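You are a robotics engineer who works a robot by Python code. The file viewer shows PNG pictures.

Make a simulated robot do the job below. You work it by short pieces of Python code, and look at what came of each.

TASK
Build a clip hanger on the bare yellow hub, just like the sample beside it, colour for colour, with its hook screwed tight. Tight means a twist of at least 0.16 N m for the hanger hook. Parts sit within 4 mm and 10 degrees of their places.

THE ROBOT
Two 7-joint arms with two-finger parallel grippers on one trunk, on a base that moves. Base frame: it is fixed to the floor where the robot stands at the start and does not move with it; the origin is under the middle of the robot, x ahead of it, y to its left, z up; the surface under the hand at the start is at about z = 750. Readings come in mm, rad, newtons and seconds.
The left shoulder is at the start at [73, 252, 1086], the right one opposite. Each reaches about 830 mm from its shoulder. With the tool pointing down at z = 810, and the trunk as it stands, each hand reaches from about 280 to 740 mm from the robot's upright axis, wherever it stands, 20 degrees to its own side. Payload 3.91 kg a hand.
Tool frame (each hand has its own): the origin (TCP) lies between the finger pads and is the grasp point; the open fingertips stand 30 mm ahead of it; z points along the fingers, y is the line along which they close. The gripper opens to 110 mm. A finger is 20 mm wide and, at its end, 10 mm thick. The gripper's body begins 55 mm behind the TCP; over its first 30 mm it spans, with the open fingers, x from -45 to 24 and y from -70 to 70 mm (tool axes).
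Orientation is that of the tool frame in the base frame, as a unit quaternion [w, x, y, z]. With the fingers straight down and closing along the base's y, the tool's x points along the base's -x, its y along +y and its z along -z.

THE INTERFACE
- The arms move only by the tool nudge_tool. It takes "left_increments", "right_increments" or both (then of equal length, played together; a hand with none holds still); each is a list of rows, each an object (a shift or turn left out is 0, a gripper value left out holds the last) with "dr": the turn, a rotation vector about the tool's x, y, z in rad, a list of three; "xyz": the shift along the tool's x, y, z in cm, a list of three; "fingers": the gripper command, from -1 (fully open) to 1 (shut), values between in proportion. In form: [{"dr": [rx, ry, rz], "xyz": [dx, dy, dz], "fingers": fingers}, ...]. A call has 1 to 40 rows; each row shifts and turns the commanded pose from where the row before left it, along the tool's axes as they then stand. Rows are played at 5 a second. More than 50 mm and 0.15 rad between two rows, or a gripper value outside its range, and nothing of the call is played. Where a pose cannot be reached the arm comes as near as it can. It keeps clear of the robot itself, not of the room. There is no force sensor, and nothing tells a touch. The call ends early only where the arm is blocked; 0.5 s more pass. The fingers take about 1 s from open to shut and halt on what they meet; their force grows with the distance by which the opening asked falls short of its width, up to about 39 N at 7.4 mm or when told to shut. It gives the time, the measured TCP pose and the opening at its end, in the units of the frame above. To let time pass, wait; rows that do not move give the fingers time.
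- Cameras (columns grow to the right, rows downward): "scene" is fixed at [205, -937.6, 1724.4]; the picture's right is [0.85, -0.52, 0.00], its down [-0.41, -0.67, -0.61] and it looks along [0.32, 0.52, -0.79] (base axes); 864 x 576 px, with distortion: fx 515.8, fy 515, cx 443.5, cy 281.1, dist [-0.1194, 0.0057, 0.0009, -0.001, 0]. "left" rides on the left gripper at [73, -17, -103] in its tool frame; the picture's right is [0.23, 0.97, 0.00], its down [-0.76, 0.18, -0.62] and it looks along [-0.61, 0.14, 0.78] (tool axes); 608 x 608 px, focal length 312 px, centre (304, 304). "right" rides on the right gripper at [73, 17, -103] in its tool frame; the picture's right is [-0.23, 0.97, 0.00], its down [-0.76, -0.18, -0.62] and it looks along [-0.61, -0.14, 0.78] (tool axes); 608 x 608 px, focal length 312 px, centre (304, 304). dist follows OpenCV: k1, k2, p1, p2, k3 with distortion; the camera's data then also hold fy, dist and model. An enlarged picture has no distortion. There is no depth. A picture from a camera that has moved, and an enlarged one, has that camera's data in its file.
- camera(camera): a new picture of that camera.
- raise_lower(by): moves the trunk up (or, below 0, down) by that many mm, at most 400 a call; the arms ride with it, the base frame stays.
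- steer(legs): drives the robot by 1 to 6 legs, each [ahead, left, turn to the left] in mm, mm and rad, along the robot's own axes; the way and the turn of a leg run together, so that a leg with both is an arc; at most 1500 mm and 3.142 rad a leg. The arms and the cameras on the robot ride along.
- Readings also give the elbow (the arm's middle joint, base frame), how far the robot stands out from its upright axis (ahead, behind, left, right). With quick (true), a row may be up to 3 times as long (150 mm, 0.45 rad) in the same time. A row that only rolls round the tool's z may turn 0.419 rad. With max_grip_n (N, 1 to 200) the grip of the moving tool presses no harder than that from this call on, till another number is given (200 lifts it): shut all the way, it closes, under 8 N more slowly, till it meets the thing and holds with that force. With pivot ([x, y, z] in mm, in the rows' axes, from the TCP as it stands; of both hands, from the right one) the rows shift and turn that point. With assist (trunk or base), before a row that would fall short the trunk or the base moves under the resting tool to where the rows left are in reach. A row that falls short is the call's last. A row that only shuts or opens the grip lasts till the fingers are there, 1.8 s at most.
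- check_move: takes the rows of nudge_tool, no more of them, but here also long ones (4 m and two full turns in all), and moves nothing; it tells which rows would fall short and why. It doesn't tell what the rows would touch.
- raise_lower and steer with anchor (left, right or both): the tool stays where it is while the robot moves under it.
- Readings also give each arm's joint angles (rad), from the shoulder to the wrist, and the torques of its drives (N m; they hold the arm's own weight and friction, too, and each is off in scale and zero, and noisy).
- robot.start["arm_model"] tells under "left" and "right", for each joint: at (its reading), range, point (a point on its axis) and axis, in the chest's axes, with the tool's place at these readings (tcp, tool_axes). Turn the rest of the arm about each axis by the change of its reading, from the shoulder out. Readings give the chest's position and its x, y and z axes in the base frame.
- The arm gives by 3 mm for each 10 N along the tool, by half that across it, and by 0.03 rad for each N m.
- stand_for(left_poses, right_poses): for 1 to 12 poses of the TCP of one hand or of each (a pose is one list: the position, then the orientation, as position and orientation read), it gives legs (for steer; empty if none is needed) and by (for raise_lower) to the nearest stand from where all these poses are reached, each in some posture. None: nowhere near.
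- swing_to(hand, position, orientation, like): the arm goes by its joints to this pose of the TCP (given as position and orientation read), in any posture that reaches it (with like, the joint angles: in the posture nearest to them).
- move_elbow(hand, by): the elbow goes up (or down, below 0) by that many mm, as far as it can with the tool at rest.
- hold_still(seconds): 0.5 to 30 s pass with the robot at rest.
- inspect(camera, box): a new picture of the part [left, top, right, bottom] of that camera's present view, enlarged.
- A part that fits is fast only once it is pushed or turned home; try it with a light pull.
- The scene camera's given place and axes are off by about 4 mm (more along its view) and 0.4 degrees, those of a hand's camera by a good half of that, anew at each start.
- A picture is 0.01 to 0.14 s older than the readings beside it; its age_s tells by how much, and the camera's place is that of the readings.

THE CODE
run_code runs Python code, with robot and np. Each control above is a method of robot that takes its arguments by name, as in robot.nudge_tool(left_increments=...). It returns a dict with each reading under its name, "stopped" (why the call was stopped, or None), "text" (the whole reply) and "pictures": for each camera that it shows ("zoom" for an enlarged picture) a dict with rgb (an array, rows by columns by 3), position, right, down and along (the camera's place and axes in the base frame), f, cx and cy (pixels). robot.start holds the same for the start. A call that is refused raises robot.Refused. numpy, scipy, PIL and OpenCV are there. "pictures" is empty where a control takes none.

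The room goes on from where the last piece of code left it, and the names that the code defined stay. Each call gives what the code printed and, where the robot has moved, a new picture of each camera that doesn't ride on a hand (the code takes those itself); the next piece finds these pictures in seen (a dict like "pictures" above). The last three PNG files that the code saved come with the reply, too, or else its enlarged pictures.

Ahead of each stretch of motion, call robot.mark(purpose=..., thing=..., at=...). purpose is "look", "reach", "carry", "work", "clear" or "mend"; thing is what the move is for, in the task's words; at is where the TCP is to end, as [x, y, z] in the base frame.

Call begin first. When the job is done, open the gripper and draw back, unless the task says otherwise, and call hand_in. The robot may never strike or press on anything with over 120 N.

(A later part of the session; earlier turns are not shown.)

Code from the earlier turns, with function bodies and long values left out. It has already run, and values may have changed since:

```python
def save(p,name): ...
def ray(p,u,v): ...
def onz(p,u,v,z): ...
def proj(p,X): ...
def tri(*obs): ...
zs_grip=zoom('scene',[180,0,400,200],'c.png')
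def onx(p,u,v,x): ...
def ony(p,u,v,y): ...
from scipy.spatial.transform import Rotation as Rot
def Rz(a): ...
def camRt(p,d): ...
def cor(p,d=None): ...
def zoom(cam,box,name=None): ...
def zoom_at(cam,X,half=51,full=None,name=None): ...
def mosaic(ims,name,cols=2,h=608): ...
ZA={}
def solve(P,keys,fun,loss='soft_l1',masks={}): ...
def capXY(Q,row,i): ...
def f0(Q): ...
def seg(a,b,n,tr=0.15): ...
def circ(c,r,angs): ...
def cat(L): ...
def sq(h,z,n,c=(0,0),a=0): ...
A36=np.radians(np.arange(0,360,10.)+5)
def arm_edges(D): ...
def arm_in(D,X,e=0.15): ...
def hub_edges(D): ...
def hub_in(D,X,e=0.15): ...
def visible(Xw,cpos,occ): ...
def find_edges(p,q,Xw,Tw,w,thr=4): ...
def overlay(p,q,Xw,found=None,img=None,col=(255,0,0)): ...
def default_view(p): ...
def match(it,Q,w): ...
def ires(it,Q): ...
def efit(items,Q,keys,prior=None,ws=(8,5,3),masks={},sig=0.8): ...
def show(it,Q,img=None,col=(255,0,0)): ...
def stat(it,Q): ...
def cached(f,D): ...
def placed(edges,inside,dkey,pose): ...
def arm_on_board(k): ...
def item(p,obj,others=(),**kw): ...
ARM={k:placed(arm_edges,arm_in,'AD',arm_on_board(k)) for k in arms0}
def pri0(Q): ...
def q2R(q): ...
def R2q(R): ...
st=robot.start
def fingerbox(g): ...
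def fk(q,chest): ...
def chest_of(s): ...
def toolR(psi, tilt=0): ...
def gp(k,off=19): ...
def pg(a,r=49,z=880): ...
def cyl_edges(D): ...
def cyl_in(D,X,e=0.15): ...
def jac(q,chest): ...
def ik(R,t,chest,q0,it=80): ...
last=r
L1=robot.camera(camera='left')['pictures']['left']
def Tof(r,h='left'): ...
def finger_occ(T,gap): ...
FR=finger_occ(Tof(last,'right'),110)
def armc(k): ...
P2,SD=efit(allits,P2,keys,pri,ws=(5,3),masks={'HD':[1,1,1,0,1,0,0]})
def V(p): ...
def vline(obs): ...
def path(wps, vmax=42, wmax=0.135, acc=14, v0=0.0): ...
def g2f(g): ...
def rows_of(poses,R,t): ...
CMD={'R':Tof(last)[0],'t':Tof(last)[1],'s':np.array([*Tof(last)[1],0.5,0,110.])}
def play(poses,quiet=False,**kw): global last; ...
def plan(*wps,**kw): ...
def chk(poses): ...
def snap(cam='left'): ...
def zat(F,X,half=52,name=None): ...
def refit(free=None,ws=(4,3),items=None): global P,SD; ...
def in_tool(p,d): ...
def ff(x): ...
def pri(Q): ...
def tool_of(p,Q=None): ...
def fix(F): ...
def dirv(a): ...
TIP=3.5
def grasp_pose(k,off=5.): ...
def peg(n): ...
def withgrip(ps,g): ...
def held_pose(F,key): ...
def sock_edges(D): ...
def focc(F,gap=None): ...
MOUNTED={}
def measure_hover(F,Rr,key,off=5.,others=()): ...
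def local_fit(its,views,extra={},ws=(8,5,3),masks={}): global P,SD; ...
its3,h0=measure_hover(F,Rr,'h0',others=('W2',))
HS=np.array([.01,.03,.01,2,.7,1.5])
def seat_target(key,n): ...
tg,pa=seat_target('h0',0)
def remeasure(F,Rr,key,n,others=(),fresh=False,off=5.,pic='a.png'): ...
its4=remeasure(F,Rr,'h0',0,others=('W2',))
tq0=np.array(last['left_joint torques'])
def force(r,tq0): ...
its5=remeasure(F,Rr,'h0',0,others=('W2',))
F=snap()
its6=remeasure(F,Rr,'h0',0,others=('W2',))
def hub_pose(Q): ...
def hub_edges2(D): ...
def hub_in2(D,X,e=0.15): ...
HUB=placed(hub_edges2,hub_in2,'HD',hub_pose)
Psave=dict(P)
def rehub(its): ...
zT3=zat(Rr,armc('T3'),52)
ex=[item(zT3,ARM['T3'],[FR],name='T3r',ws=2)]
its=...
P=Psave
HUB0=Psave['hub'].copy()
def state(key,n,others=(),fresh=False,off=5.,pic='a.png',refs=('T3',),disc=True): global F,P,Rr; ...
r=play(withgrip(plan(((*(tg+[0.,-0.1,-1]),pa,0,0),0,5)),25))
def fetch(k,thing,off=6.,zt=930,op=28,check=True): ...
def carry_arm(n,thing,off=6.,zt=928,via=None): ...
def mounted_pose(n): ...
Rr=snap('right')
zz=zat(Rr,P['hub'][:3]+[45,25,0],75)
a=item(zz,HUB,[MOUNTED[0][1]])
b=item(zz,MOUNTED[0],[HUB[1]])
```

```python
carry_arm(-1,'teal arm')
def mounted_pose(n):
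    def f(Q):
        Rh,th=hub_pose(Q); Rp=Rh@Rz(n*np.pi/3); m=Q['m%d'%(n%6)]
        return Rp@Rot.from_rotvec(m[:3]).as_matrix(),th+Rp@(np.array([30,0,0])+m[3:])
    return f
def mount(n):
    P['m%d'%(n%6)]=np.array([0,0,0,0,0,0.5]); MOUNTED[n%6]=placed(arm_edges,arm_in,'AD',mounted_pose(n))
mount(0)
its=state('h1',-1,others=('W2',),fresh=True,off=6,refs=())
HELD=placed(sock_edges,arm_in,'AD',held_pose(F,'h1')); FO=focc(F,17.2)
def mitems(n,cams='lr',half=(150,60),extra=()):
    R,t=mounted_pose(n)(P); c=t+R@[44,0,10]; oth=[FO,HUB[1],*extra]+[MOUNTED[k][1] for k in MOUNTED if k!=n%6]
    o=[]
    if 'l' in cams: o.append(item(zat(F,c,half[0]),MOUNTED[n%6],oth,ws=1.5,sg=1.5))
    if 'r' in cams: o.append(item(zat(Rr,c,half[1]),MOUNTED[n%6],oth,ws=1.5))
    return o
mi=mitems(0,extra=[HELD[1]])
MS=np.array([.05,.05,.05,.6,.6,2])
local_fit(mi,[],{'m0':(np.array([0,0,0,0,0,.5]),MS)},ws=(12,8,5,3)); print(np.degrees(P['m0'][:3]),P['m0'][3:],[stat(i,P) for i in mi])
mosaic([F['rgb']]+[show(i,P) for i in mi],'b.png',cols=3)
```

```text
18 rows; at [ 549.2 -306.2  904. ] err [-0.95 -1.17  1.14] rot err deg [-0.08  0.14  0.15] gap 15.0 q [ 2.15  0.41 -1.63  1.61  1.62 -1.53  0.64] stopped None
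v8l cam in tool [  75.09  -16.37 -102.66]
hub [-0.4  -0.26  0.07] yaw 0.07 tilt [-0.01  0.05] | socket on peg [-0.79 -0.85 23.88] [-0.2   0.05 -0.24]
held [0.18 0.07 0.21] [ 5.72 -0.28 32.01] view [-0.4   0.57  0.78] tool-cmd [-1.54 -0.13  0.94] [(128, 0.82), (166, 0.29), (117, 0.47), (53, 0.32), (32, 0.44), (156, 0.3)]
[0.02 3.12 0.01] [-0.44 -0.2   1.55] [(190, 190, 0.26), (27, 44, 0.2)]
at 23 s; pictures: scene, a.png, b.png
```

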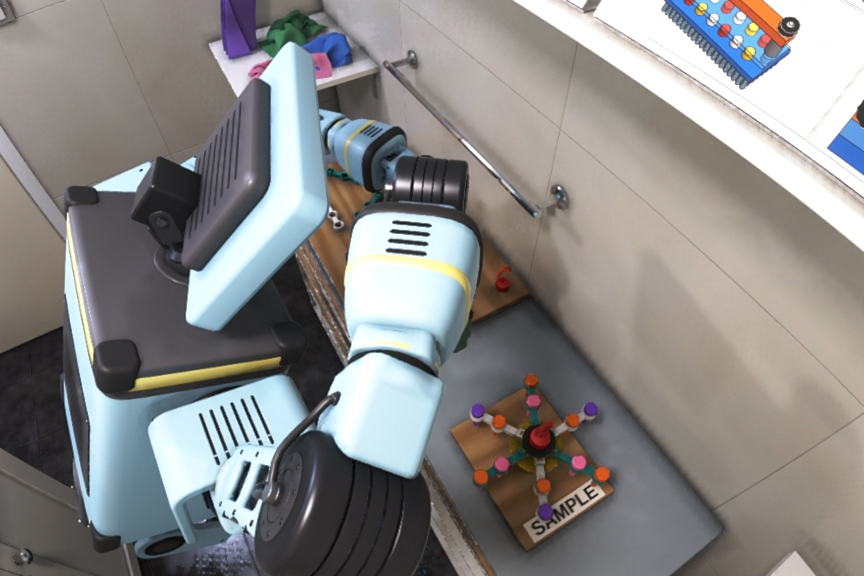

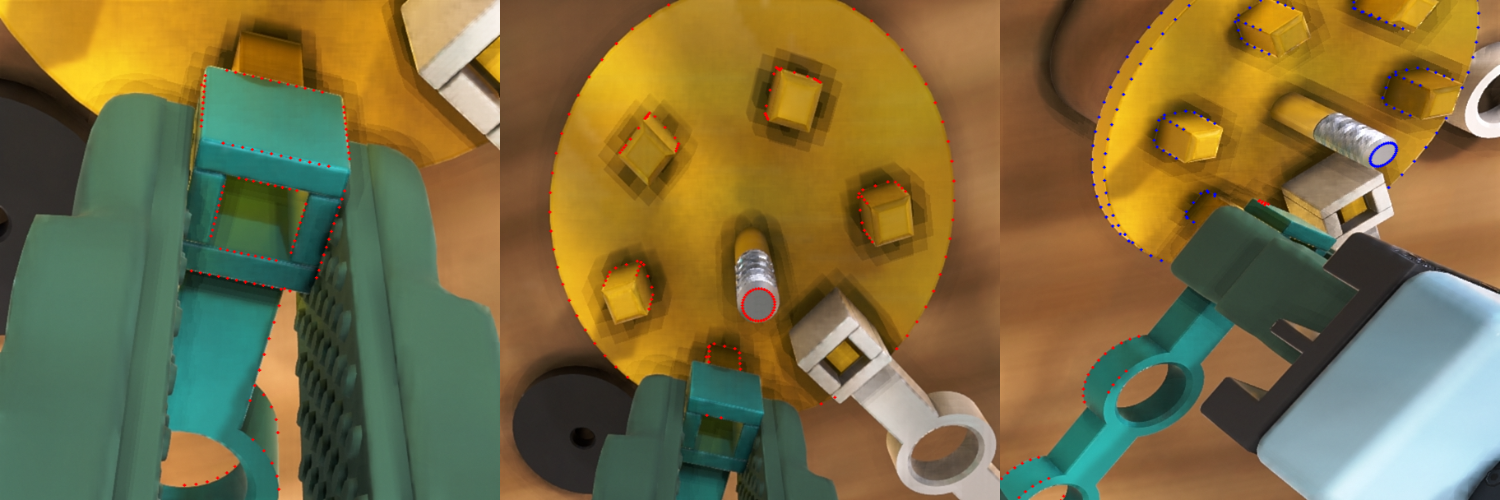

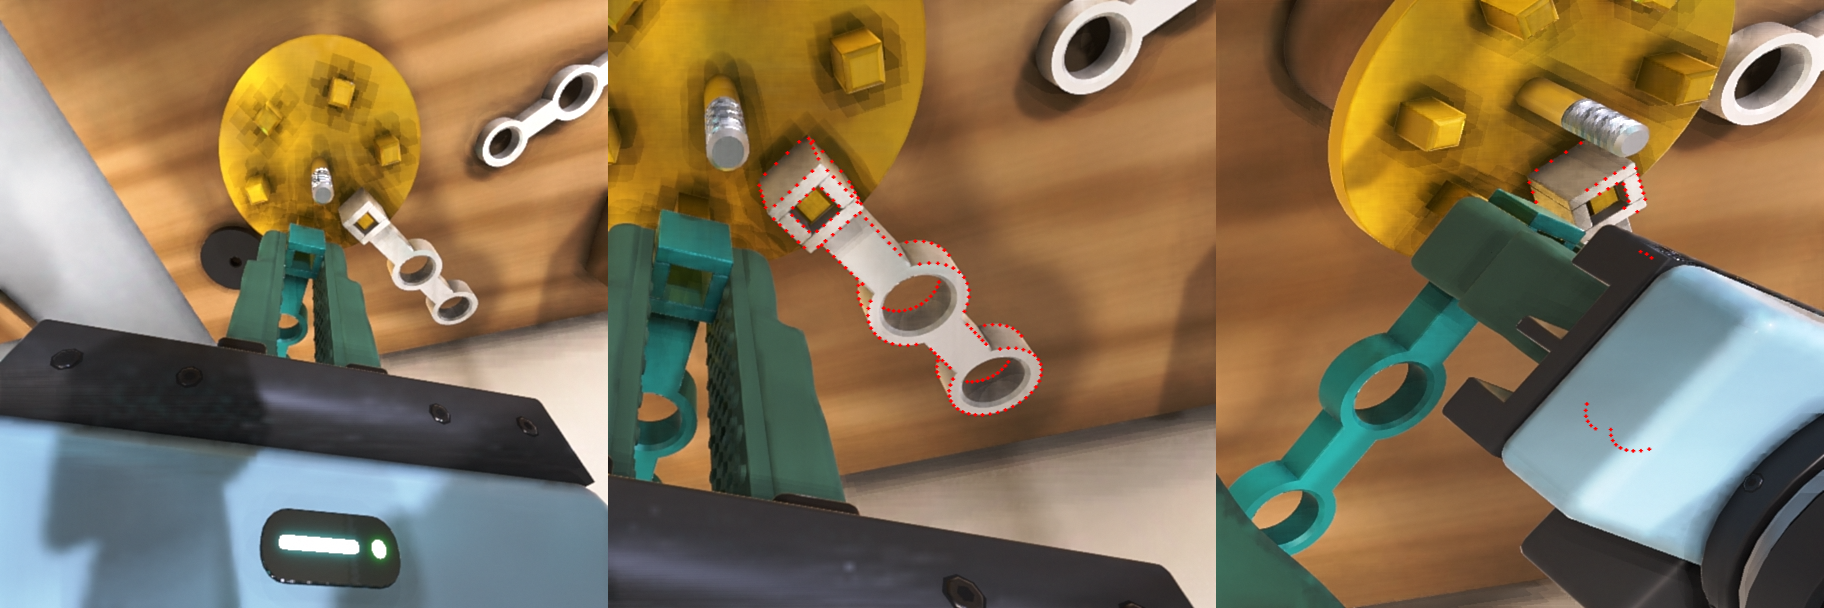

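```python
def seat_target(key,n):
    Rh,th=hub_pose(P); Rp=Rh@Rz(n*np.pi/3); pa=np.degrees(P['hub'][3])+60*n
    return th+Rp@np.array([29.75,-0.1,0.6])-toolR(pa)@P[key][3:],pa
fix(F); tg,pa=seat_target('h1',-1); tq0=np.array(last['left_joint torques'])
robot.mark(purpose='work',thing='teal arm',at=[float(x) for x in tg])
r=play(plan(((*(tg+[0,0,19]),pa,0,0),1,4),((*(tg+[0,0,-4]),pa,0,0),0,5)))
print(force(r,tq0))
its=state('h1',-1,others=('W2',),off=6,refs=())
```

```text
6 rows; at [ 550.7 -307.4  880.9] err [ 1.29 -2.58  4.38] rot err deg [0.06 0.22 0.08] gap 15.0 q [ 2.12  0.4  -1.65  1.59  1.58 -1.5   0.64] stopped None
[ 1.81 -3.66 -7.84]
v9l cam in tool [  74.64  -14.86 -101.3 ]
hub [ 0.26 -0.61  0.26] yaw -0.06 tilt [0.26 0.38] | socket on peg [ 0.21 -0.53  0.72] [-0.2  -0.31 -0.11]
held [ 0.26 -0.06  0.24] [ 5.86 -0.31 31.87] view [-1.45  0.87 -0.45] tool-cmd [ 1.   -1.17  3.93] [(129, 0.64), (146, 0.3), (87, 0.64), (44, 0.21), (21, 0.45), (144, 0.27)]
at 25 s; pictures: scene, a.png
```

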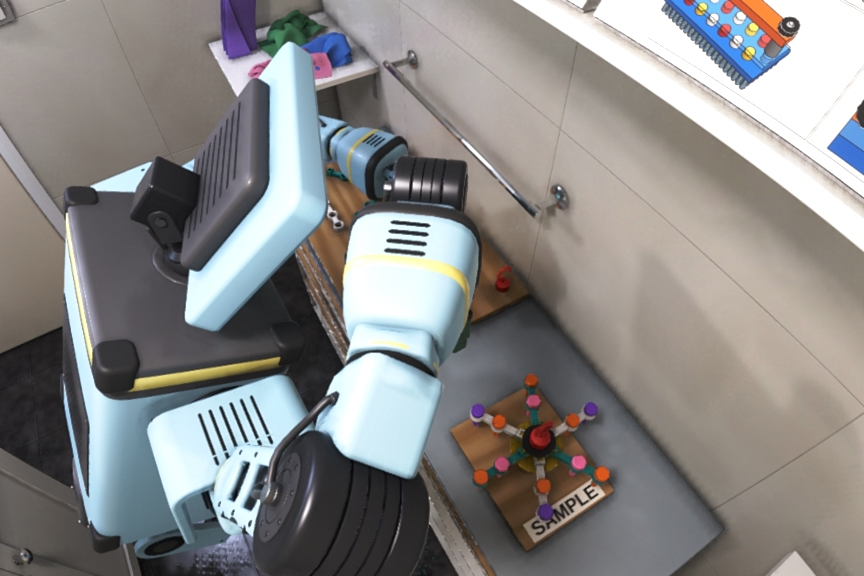

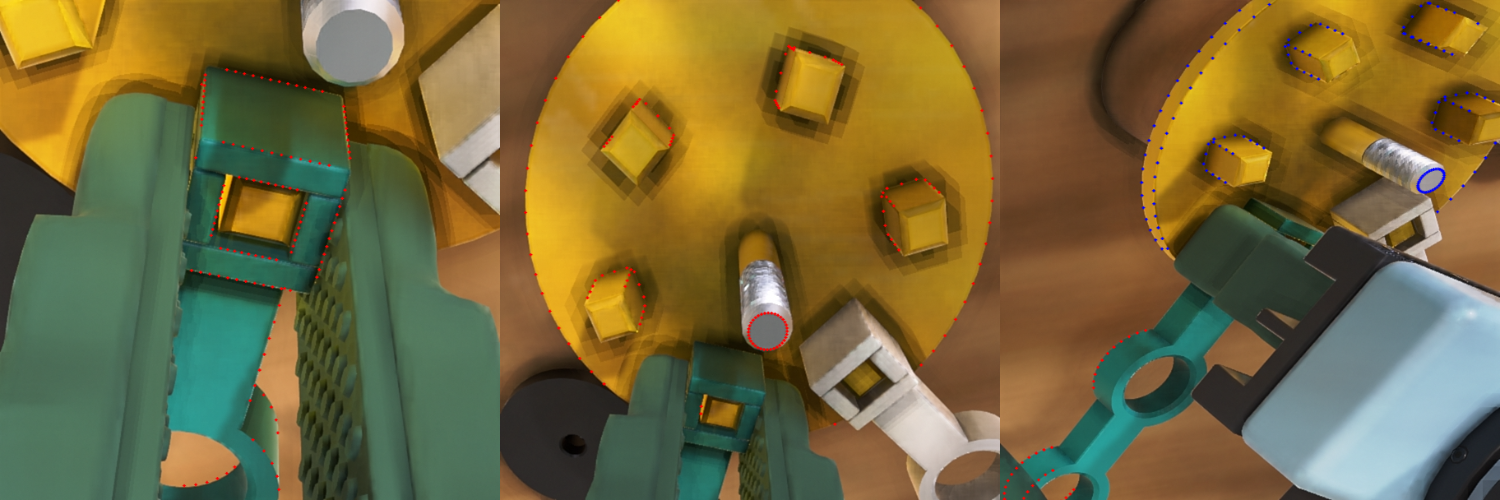

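```python
r=play(plan(((*(tg+[-0.7,0.7,-11]),pa,0,0),0,5)))
print(force(r,tq0))
its=state('h1',-1,others=('W2',),off=6,refs=(),pic='b.png')
robot.mark(purpose='clear',thing='teal arm',at=[float(x) for x in tg])
r=play(withgrip(plan(((*(tg+[-0.7,0.7,-0.5]),pa,0,0),0,6)),25))
F=snap(); Rr=snap('right'); P['vr']=np.zeros(6); Rr['vid']='vr'; FO=focc(F,F['gap']); mount(-1)
def hubitems(F,Rr,refs=(),half=125):
    FO=focc(F,F['gap']); mo=[m[1] for m in MOUNTED.values()]
    its=[item(zat(F,P['hub'][:3],half),HUB,[FO]+mo,ws=1.6,sg=1.2),item(zat(Rr,P['hub'][:3],52),HUB,[FO]+mo)]
    return its
hi=hubitems(F,Rr)
local_fit(hi,[F['vid'],'vr'],{'hub':(HUB0,np.array([.6,.6,.2,.01])),'ht':(np.zeros(2),np.array([.01,.01]))},ws=(10,6,3))
mi=mitems(-1,half=(80,60))
local_fit(mi,[],{'m5':(np.array([0,0,0,0,0,.5]),MS)},ws=(12,8,5,3)); print(np.degrees(P['m5'][:3]),P['m5'][3:],[stat(i,P) for i in mi],P['hub']-HUB0,np.degrees(P['ht']))
mosaic([show(i,P) for i in hi[:1]+mi],'a.png',cols=3)
```

```text
2 rows; at [ 550.7 -307.4  880.8] err [ 1.99 -3.28 11.28] rot err deg [0.25 0.05 0.08] gap 15.0 q [ 2.11  0.4  -1.64  1.59  1.58 -1.5   0.63] stopped None
[  2.63  -5.39 -24.97]
v10l cam in tool [  73.91  -14.72 -101.53]
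hub [ 0.27 -0.56  0.27] yaw -0.07 tilt [0.36 0.53] | socket on peg [ 0.19 -0.55  0.76] [-0.11 -0.67 -0.09]
held [ 0.17 -0.08  0.2 ] [ 5.88 -0.32 31.8 ] view [-0.87 -0.07 -0.79] tool-cmd [ 1.64 -1.79 10.83] [(129, 0.65), (148, 0.32), (86, 0.62), (43, 0.26), (23, 0.6), (140, 0.27)]
3 rows; at [ 549.9 -305.8  877.7] err [ 1.19 -1.68 -2.32] rot err deg [ 0.11 -0.03  0.2 ] gap 25.1 q [ 2.11  0.41 -1.64  1.61  1.57 -1.5   0.64] stopped None
v11l cam in tool [  73.78  -16.3  -103.29]
[ 0.21  2.86 -0.24] [-0.33 -0.13  1.33] [(84, 101, 0.61), (35, 57, 0.55)] [ 0.01 -0.18  0.03 -0.  ] [0.06 0.06]
at 26 s; pictures: scene, b.png, a.png
```

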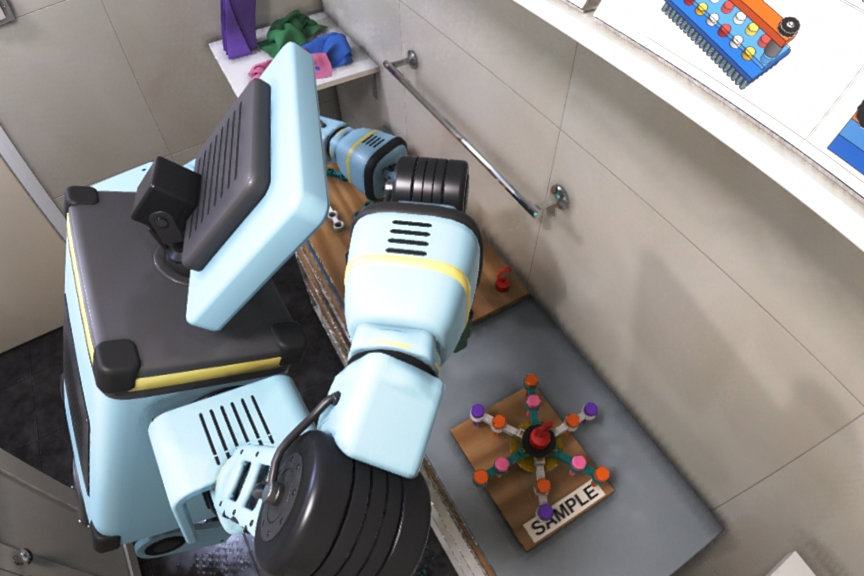

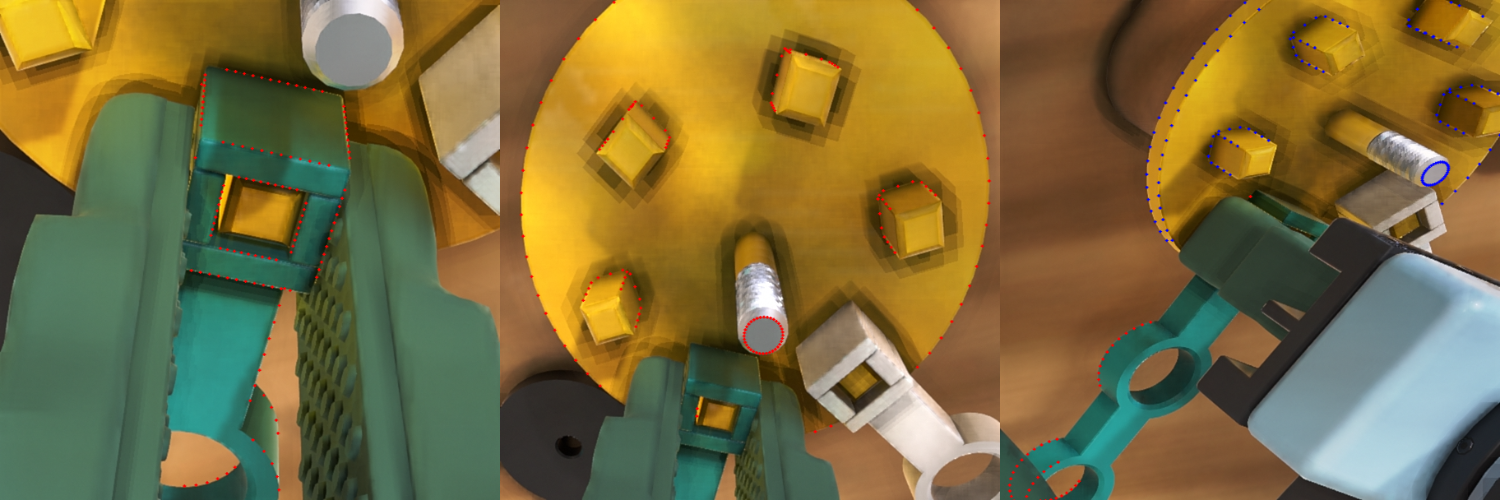

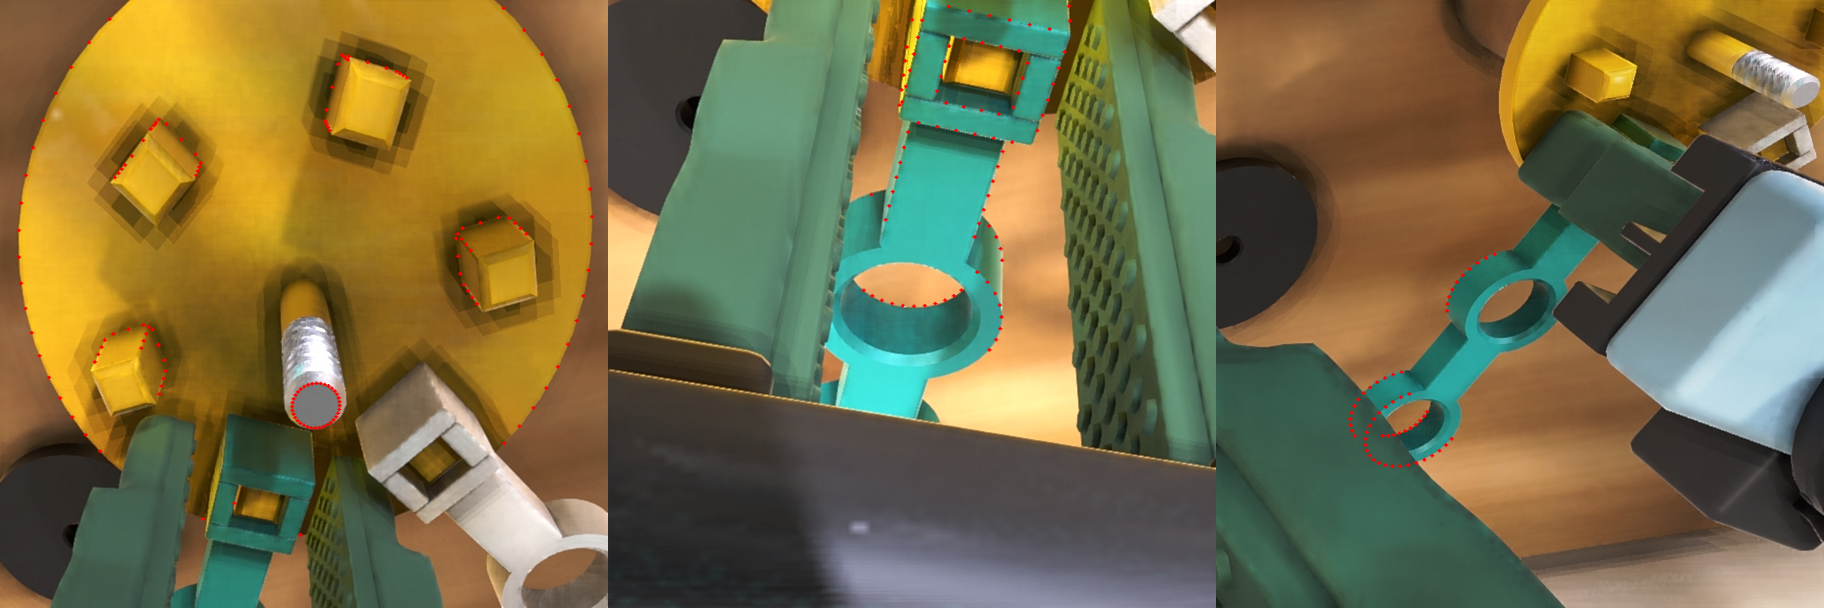

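```python
TIP=4.5
P['hub']=HUB0.copy(); P['ht']=np.zeros(2)
fetch('W2','white arm',zt=925)
carry_arm(-2,'white arm',zt=937)
def hover_state(key,n,others=(),off=6.,disc=True,pic='a.png'):
    global F,Rr,P
    F=snap(); Rr=snap('right'); P['vr']=np.zeros(6); Rr['vid']='vr'
    P[key]=np.array([0,0,0,off,0,30+TIP]); h0=P[key].copy()
    Rt,tt=tool_of(F); sc=tt+Rt@np.array([off-6,0,18])
    HELD=placed(sock_edges,arm_in,'AD',held_pose(F,key)); FO=focc(F,17.2); mo=[m[1] for m in MOUNTED.values()]
    its=[item(zat(F,sc,62),HELD,[FO],ws=3,sg=2.),item(zat(F,P['hub'][:3],125),HUB,[FO,HELD[1]]+mo,ws=2,sg=1.2)]
    local_fit(its,[F['vid']],{key:(h0,HS)},ws=(12,8,5,3))
    Rh,th=hub_pose(P); Rw,tw=held_pose(F,key)(P); Rp=Rh@Rz(n*np.pi/3); np.set_printoptions(precision=2)
    print('socket on peg',Rp.T@(tw-th)-[30,0,0],np.degrees(Rot.from_matrix(Rp.T@Rw).as_rotvec()))
    print('held',np.degrees(P[key][:3]),P[key][3:],SD[key][3:],'view',P[F['vid']]*[1e3,1e3,1e3,1,1,1],'tool-cmd',tool_of(F)[1]-CMD['t'],[stat(it,P) for it in its])
    mosaic([show(its[0],P),show(its[1],P),zat(Rr,sc-[0,0,12],52)['rgb']],pic,cols=3,h=500)
hover_state('h2',-2)
```

```text
13 rows; at [531.4 -95.9 804.6] err [ 1.61 -0.66 -0.25] rot err deg [-0.25  0.03  0.03] gap 15.3 q [ 1.99  0.93 -1.7   1.77  1.46 -1.37 -0.33] stopped None
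13 rows; at [ 519.1 -324.4  900.9] err [ 0.58 -2.18 -2.96] rot err deg [0.08 0.08 0.18] gap 15.3 q [ 2.13  0.4  -1.61  1.71  1.6  -1.54 -0.29] stopped None
v12l cam in tool [  75.37  -17.45 -100.37]
socket on peg [-0.74 -1.67 19.72] [-0.06  0.15 -0.34]
held [-0.05  0.08  0.47] [ 7.05 -0.36 33.25] [0.15 0.08 0.25] view [ 0.27  2.04 -0.83 -1.52  1.62 -1.58] tool-cmd [-1.25 -0.32 -3.03] [(134, 137, 0.64), (143, 153, 0.3)]
at 32 s; pictures: scene, a.png
```

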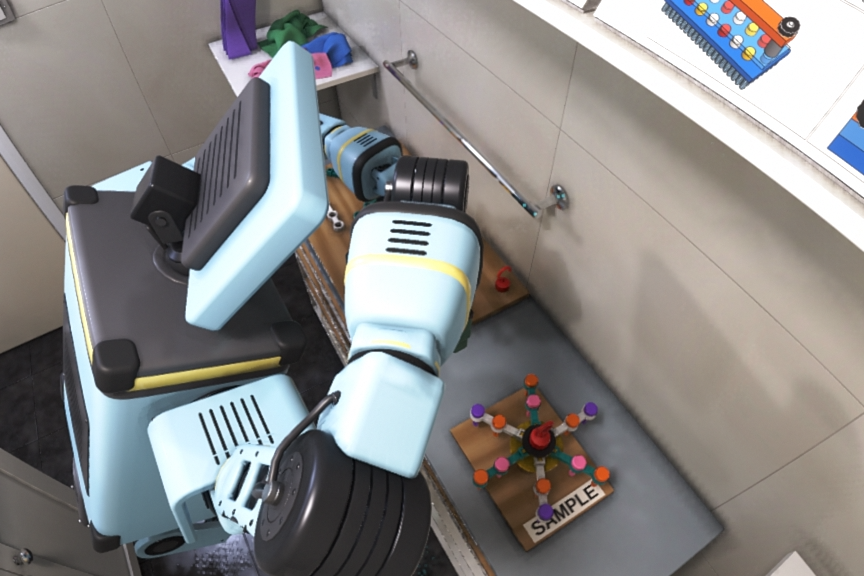

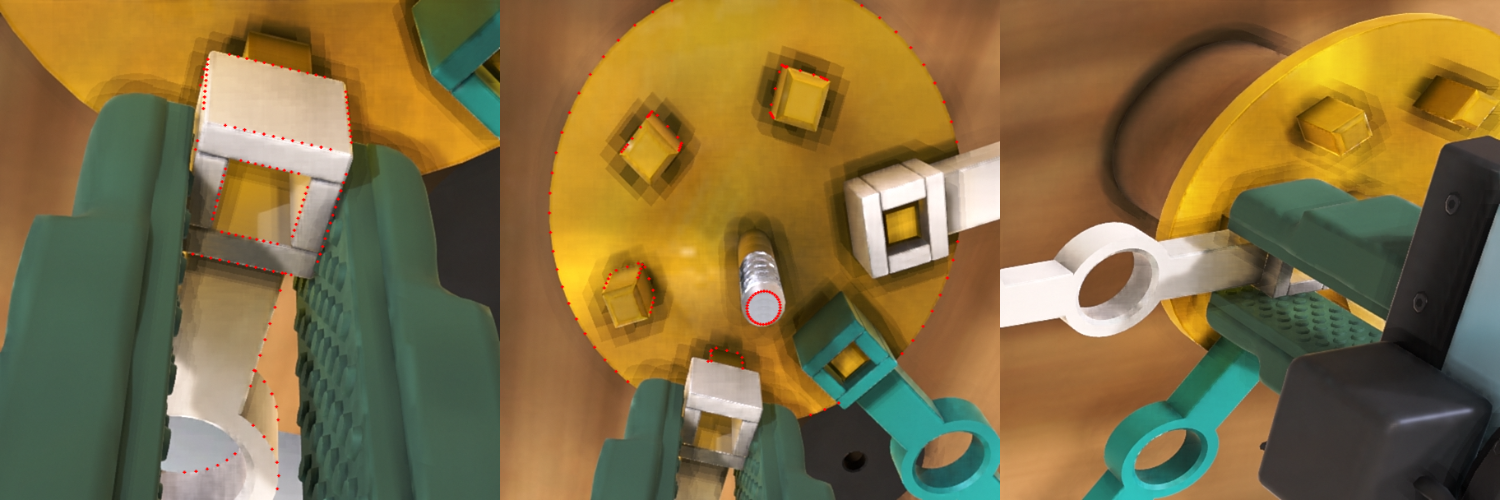

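```python
np.set_printoptions(precision=1)
Lt=in_tool(L1,P['cam_left'])
for uv in [(42,320),(549,398),(0,365),(598,484),(0,417),(66,359),(527,425)]:
    print(uv,onx(Lt,*uv,24),onx(Lt,*uv,20))
Rt,tt=tool_of(F)
zg=zat(Rr,tt+Rt@np.array([0,0,-45]),110)
def box(x0,x1,y0,y1,z0,z1,n=14):
    L=[]
    for y in (y0,y1):
        for z in (z0,z1): L.append(seg((x0,y,z),(x1,y,z),n,0))
        for x in (x0,x1): L.append(seg((x,y,z0),(x,y,z1),n,0))
    for x in (x0,x1):
        for z in (z0,z1): L.append(seg((x,y0,z),(x,y1,z),n,0))
    return cat(L)[0]
B=box(-24,24,-55,55,-85,-55,25)
T0R=tool0=(q2R(st['right_orientation']),np.array(st['right_position'],float))
zT1=ZA['T1','scene']
Sg=snap('scene')
mosaic([overlay(zg,V(zg),B@Rt.T+tt),zg['rgb']],'a.png')
print(Rr['rgb'].shape); save(Rr,'b.png')
mosaic([overlay(zs_grip,V(zs_grip),B@T0R[0].T+T0R[1])[250:560,380:620],overlay(zT1,V(zT1),B@T0R[0].T+T0R[1])[:350,:450]],'c.png',h=800)
```

```text
(42, 320) [ 24.  -54.1 -57.5] [ 20.  -57.3 -54. ]
(549, 398) [ 24.   56.5 -56.3] [ 20.   62.4 -52.6]
(0, 365) [ 24.  -53.8 -68.3] [ 20.  -56.9 -65.6]
(598, 484) [ 24.   53.4 -75.8] [ 20.   59.1 -73.7]
(0, 417) [ 24.  -48.  -76.6] [ 20.  -50.7 -74.6]
(66, 359) [ 24.  -45.7 -65.3] [ 20.  -48.1 -62.4]
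(527, 425) [ 24.   44.9 -64.9] [ 20.   49.9 -61.9]
(608, 608, 3)
at 32 s; pictures: a.png, b.png
```

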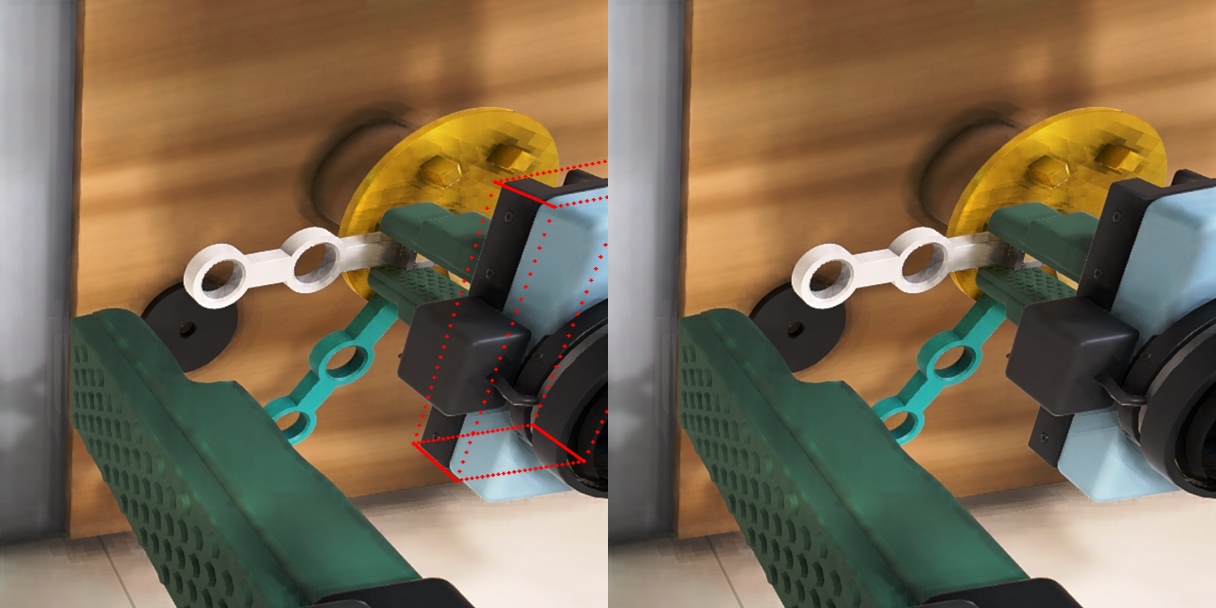

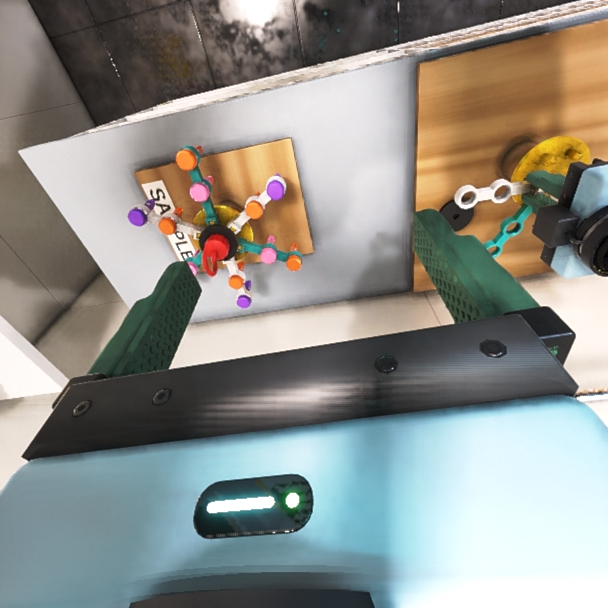

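```python
def gboxes(gap):
    h=gap/2; Bx=[(-24,24,-56,56,-125,-55),(-45,-24,-21,21,-105,-55),(58,92,-34,0,-125,-88),(-42,42,-42,42,-230,-120)]
    for s in (1,-1):
        for (x,a,b,z0,z1) in ((10,0,10,8,30),(10.5,0,15,-42,8),(14,0,16,-57,-38)):
            y=sorted((s*(h+a),s*(h+b))); Bx.append((-x,x,y[0],y[1],z0,z1))
    return np.array(Bx,float)
def clear(Xw,R,t,gap,which=False):
    Z=(Xw-t)@R; Bx=gboxes(gap); c=(Bx[:,0::2]+Bx[:,1::2])/2; e=(Bx[:,1::2]-Bx[:,0::2])/2
    d=np.abs(Z[:,None]-c)-e; D=np.linalg.norm(np.maximum(d,0),axis=2)+np.minimum(d.max(2),0)
    if which: i,j=np.unravel_index(D.argmin(),D.shape); return round(D.min(),1),Xw[i].round(),j
    return D.min()
def arm_cloud(n,droop=3.):
    X=cached(arm_edges,P['AD'])[0]; X=np.vstack([X,X[X[:,2]>11]-[0,0,6]])
    Rp=Rz(HUB0[3]+n*np.pi/3); Rd=Rot.from_rotvec([0,np.radians(droop),0]).as_matrix()
    return (X@Rd.T+[30,0,0.8+0.3*droop])@Rp.T+HUB0[:3]
HK=np.array([699.2,-401.3,770.3])
hubc=np.vstack([circ(HUB0[:3],47,A36)[0],circ(HUB0[:3]-[0,0,7],47,A36)[0],[HUB0[:3]+[0,0,z] for z in range(20,45,4)]])
hookc=np.vstack([circ(HK+[0,0,20],18,A36)[0],[HK+[20*np.cos(a),0,50+20*np.sin(a)] for a in A36]])
OB=np.vstack([arm_cloud(n) for n in range(6)]+[hubc,hookc])
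dc=np.array([*P['disc'],P['zb'][0]]); print(dc)
for tilt in (0,5,-5,10,-10,15,-15,20,-20):
    best=[]
    for psi in range(-220,100,5):
        R=toolR(psi,tilt); tip=dc+[0,0,1.5+10*abs(np.sin(np.radians(tilt)))]
        t=tip-R@[0,0,30]; best.append((round(clear(OB,R,t,66),1),psi))
    best.sort(reverse=True); print(tilt,best[:5])
```

```text
[ 589.5 -377.6  770.3]
0 [(np.float64(2.0), -115), (np.float64(1.0), -110), (np.float64(0.4), -105), (np.float64(0.2), -100), (np.float64(0.2), -120)]
5 [(np.float64(2.6), 90), (np.float64(2.5), 70), (np.float64(2.1), 95), (np.float64(2.1), 75), (np.float64(2.0), 65)]
-5 [(np.float64(3.2), -110), (np.float64(2.7), -80), (np.float64(2.6), -90), (np.float64(2.1), -85), (np.float64(2.1), -105)]
10 [(np.float64(5.6), 95), (np.float64(3.6), 90), (np.float64(1.9), 30), (np.float64(1.5), 25), (np.float64(0.9), 85)]
-10 [(np.float64(5.6), -80), (np.float64(5.6), -85), (np.float64(5.1), -75), (np.float64(3.6), -90), (np.float64(2.3), -70)]
15 [(np.float64(5.6), 95), (np.float64(3.6), 90), (np.float64(1.5), 20), (np.float64(0.9), 85), (np.float64(0.3), 15)]
-15 [(np.float64(8.8), -75), (np.float64(7.4), -80), (np.float64(7.3), -70), (np.float64(5.6), -85), (np.float64(4.7), -65)]
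20 [(np.float64(5.8), 95), (np.float64(3.6), 90), (np.float64(0.9), 85), (np.float64(-1.1), 10), (np.float64(-1.4), 5)]
-20 [(np.float64(11.5), -70), (np.float64(10.0), -65), (np.float64(9.9), -75), (np.float64(8.0), -80), (np.float64(7.1), -60)]
at 32 s; pictures: none, as the robot has not moved
```

```python
def insert_arm(key,n,thing):
    fix(F); tg,pa=seat_target(key,n); tq0=np.array(last['left_joint torques'])
    pa=pa+360*round((CMD['s'][3]-pa)/360)
    h=min(18.5,CMD['t'][2]-tg[2]-0.5)
    r=play(plan(((*(tg+[0,0,h]),pa,0,0),0.5,2.5),((*(tg+[0,0,-1.2]),pa,0,0),0,6)))
    f=force(r,tq0); print('force',f)
    assert r['left_position'][2]-tg[2]<5 and f[2]>-18
    robot.mark(purpose='clear',thing=thing,at=[float(x) for x in tg])
    s=CMD['s'].copy(); s[5]=24; s2=s.copy(); s2[2]+=1.2
    r=play(np.array([s,s2])); mount(n); P['m%d'%(n%6)]=np.array([0,np.radians(3),0,-.35,0,1.4])
insert_arm('h2',-2,'white arm')
fetch('W1','white arm',zt=932)
carry_arm(-4,'white arm',zt=922)
hover_state('h3',-4)
```

```text
4 rows; at [ 521.1 -324.1  883.2] err [ 2.35 -1.07  2.69] rot err deg [0.16 0.16 0.18] gap 15.3 q [ 2.1   0.39 -1.63  1.7   1.57 -1.52 -0.3 ] stopped None
force [ 0.87 -1.49 -0.27]
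2 rows; at [ 520.9 -325.5  883.3] err [ 2.15 -2.47  1.59] rot err deg [ 0.08 -0.24 -0.14] gap 24.3 q [ 2.1   0.4  -1.62  1.7   1.56 -1.52 -0.3 ] stopped None
18 rows; at [466.4  51.  805.2] err [ 5.08 -2.16  0.35] rot err deg [-0.16  0.17  0.07] gap 14.9 q [ 1.98  1.33 -1.72  1.86  1.47 -1.32 -1.09] stopped None
22 rows; at [ 492.6 -267.4  904.4] err [3.86 0.03 0.54] rot err deg [-0.03 -0.11  0.15] gap 14.9 q [ 2.12  0.59 -1.58  1.91  1.58 -1.56 -2.38] stopped None
v13l cam in tool [  71.71  -16.42 -102.15]
socket on peg [-3.53 -1.82 23.61] [-0.14  0.57 -2.04]
held [0.11 0.38 2.02] [ 7.46 -0.24 33.37] [0.15 0.08 0.27] view [-0.08 -3.06  0.79 -0.05  0.83 -0.7 ] tool-cmd [2.49 0.31 0.96] [(133, 137, 0.71), (133, 141, 0.47)]
at 44 s; pictures: scene, a.png
```

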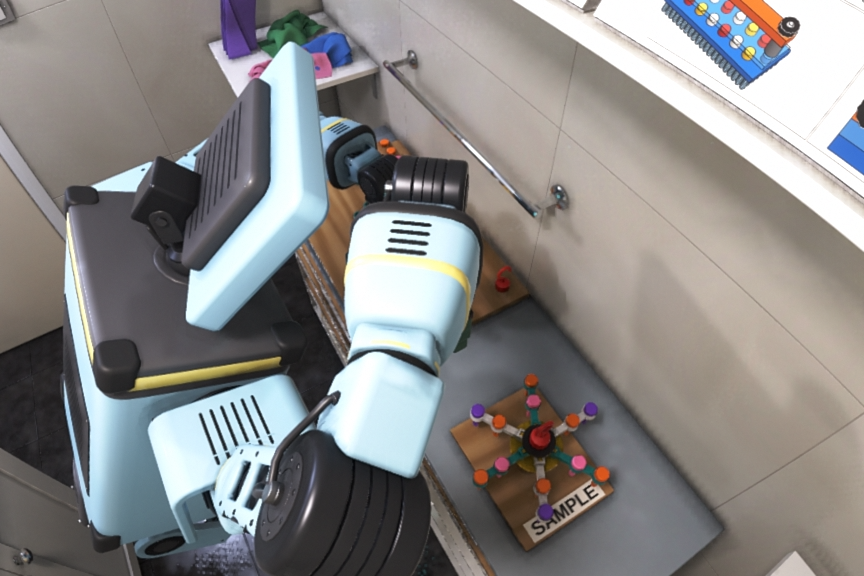

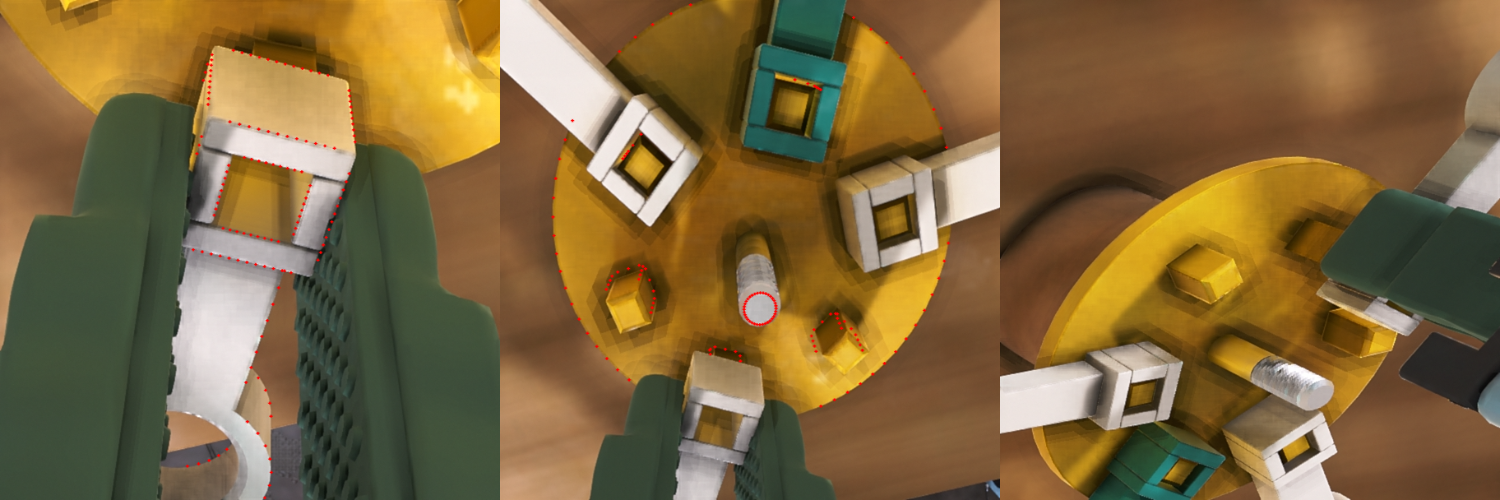

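```python
def fix(F):
    Rt,tt=tool_of(F); CMD['t']=tt; CMD['s'][:3]=tt
def seat_target(key,n):
    Rh,th=hub_pose(P); Rp=Rh@Rz(n*np.pi/3); pa=np.degrees(P['hub'][3])+60*n+np.degrees(P[key][2])
    return th+Rp@np.array([29.75,-0.1,0.6])-toolR(pa)@P[key][3:],pa
insert_arm('h3',-4,'white arm')
fetch('T2','teal arm',off=6.5,zt=920,op=26)
carry_arm(-3,'teal arm',zt=925,via=[((490,-215,925,-151.5,0,0),60,42)])
hover_state('h4',-3)
```

```text
8 rows; at [ 487.2 -269.   882.3] err [-0.31 -1.85  1.67] rot err deg [-0.03 -0.11 -0.2 ] gap 14.9 q [ 2.1   0.59 -1.62  1.92  1.55 -1.52 -2.33] stopped None
force [-0.72 -0.47 -4.28]
2 rows; at [ 488.3 -269.2  883.4] err [ 0.79 -2.05  1.57] rot err deg [-0.03 -0.11 -0.2 ] gap 23.9 q [ 2.1   0.59 -1.62  1.92  1.55 -1.52 -2.33] stopped None
15 rows; at [590.5  11.6 805.2] err [ 1.3  -1.15  0.35] rot err deg [-0.06 -0.25 -0.26] gap 15.3 q [ 1.96  0.95 -1.64  1.39  1.52 -1.37 -2.22] stopped None
15 rows; at [ 489.2 -305.   904.9] err [ 1.39 -1.58  1.04] rot err deg [-0.03  0.11 -0.39] gap 15.3 q [ 2.14  0.48 -1.6   1.86  1.6  -1.55 -1.28] stopped None
v14l cam in tool [  73.81  -18.43 -102.43]
socket on peg [-0.46  1.09 21.5 ] [-0.54 -0.5  -0.9 ]
held [ 0.56 -0.39  0.31] [ 5.85 -0.39 35.01] [0.16 0.09 0.27] view [ 0.22 -0.66  5.6   0.68  0.46  0.71] tool-cmd [ 1.27 -0.91  0.52] [(131, 135, 0.62), (104, 113, 0.35)]
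at 54 s; pictures: scene, a.png
```

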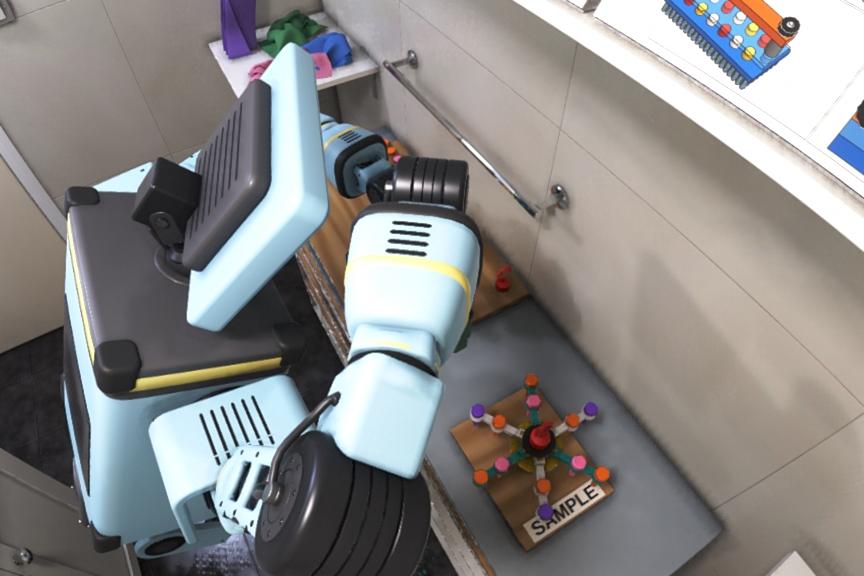

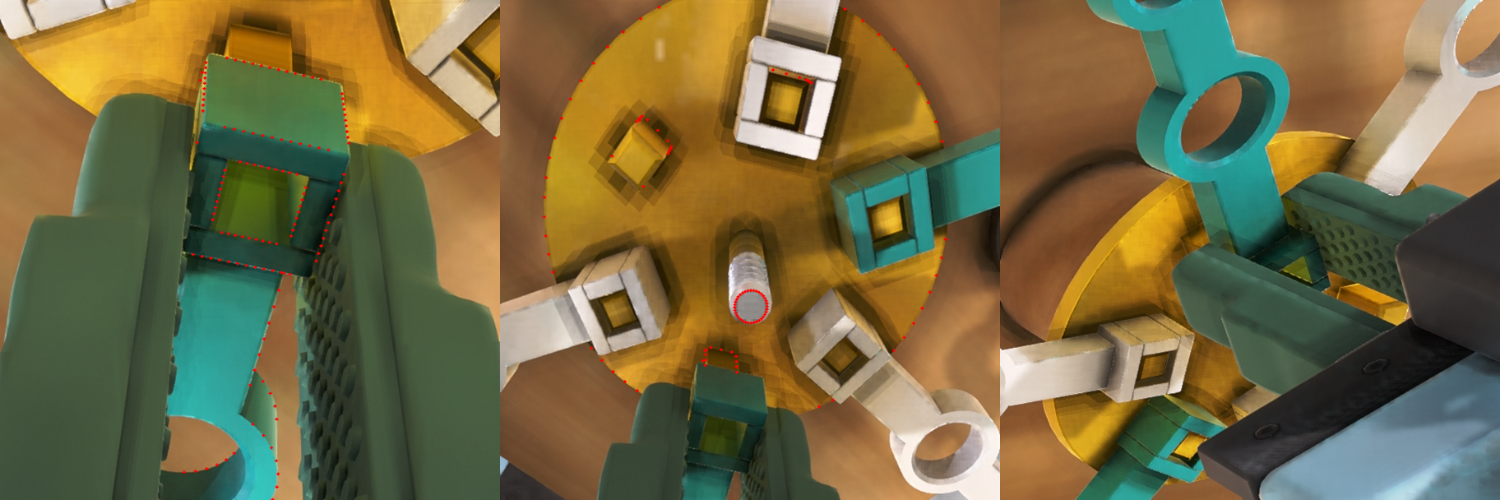

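```python
insert_arm('h4',-3,'teal arm')
fetch('T1','teal arm',zt=932)
carry_arm(1,'teal arm',zt=920)
hover_state('h5',1)
```

```text
5 rows; at [ 487.2 -303.6  883.8] err [-1.12 -0.09  1.53] rot err deg [-0.11 -0.03 -0.23] gap 15.3 q [ 2.11  0.49 -1.62  1.87  1.56 -1.52 -1.26] stopped None
force [-2.18  1.05 -1.15]
2 rows; at [ 487.6 -304.   883.7] err [-0.72 -0.49  0.23] rot err deg [-0.11 -0.03 -0.23] gap 23.9 q [ 2.11  0.49 -1.62  1.87  1.56 -1.52 -1.27] stopped None
21 rows; at [526.9 167.2 803.8] err [-0.1  -0.89 -1.05] rot err deg [-0.16  0.2  -0.02] gap 15.0 q [ 1.99  1.23 -1.71  1.33  1.6  -1.32 -0.82] stopped None
24 rows; at [ 518.1 -252.1  904.8] err [-2.27 -1.86  0.94] rot err deg [-0.08 -0.08  0.02] gap 15.0 q [ 2.17  0.6  -1.65  1.82  1.62 -1.52  2.75] stopped None
v15l cam in tool [  72.28  -15.19 -100.98]
socket on peg [-0.87  1.84 23.22] [-0.46 -0.27  0.88]
held [ 0.38 -0.31 -0.69] [ 6.51 -0.38 33.42] [0.15 0.08 0.26] view [-0.07  3.06 -2.36 -2.23  1.19 -0.8 ] tool-cmd [-2.3  -0.28  0.64] [(132, 136, 0.54), (95, 103, 0.5)]
at 66 s; pictures: scene, a.png
```

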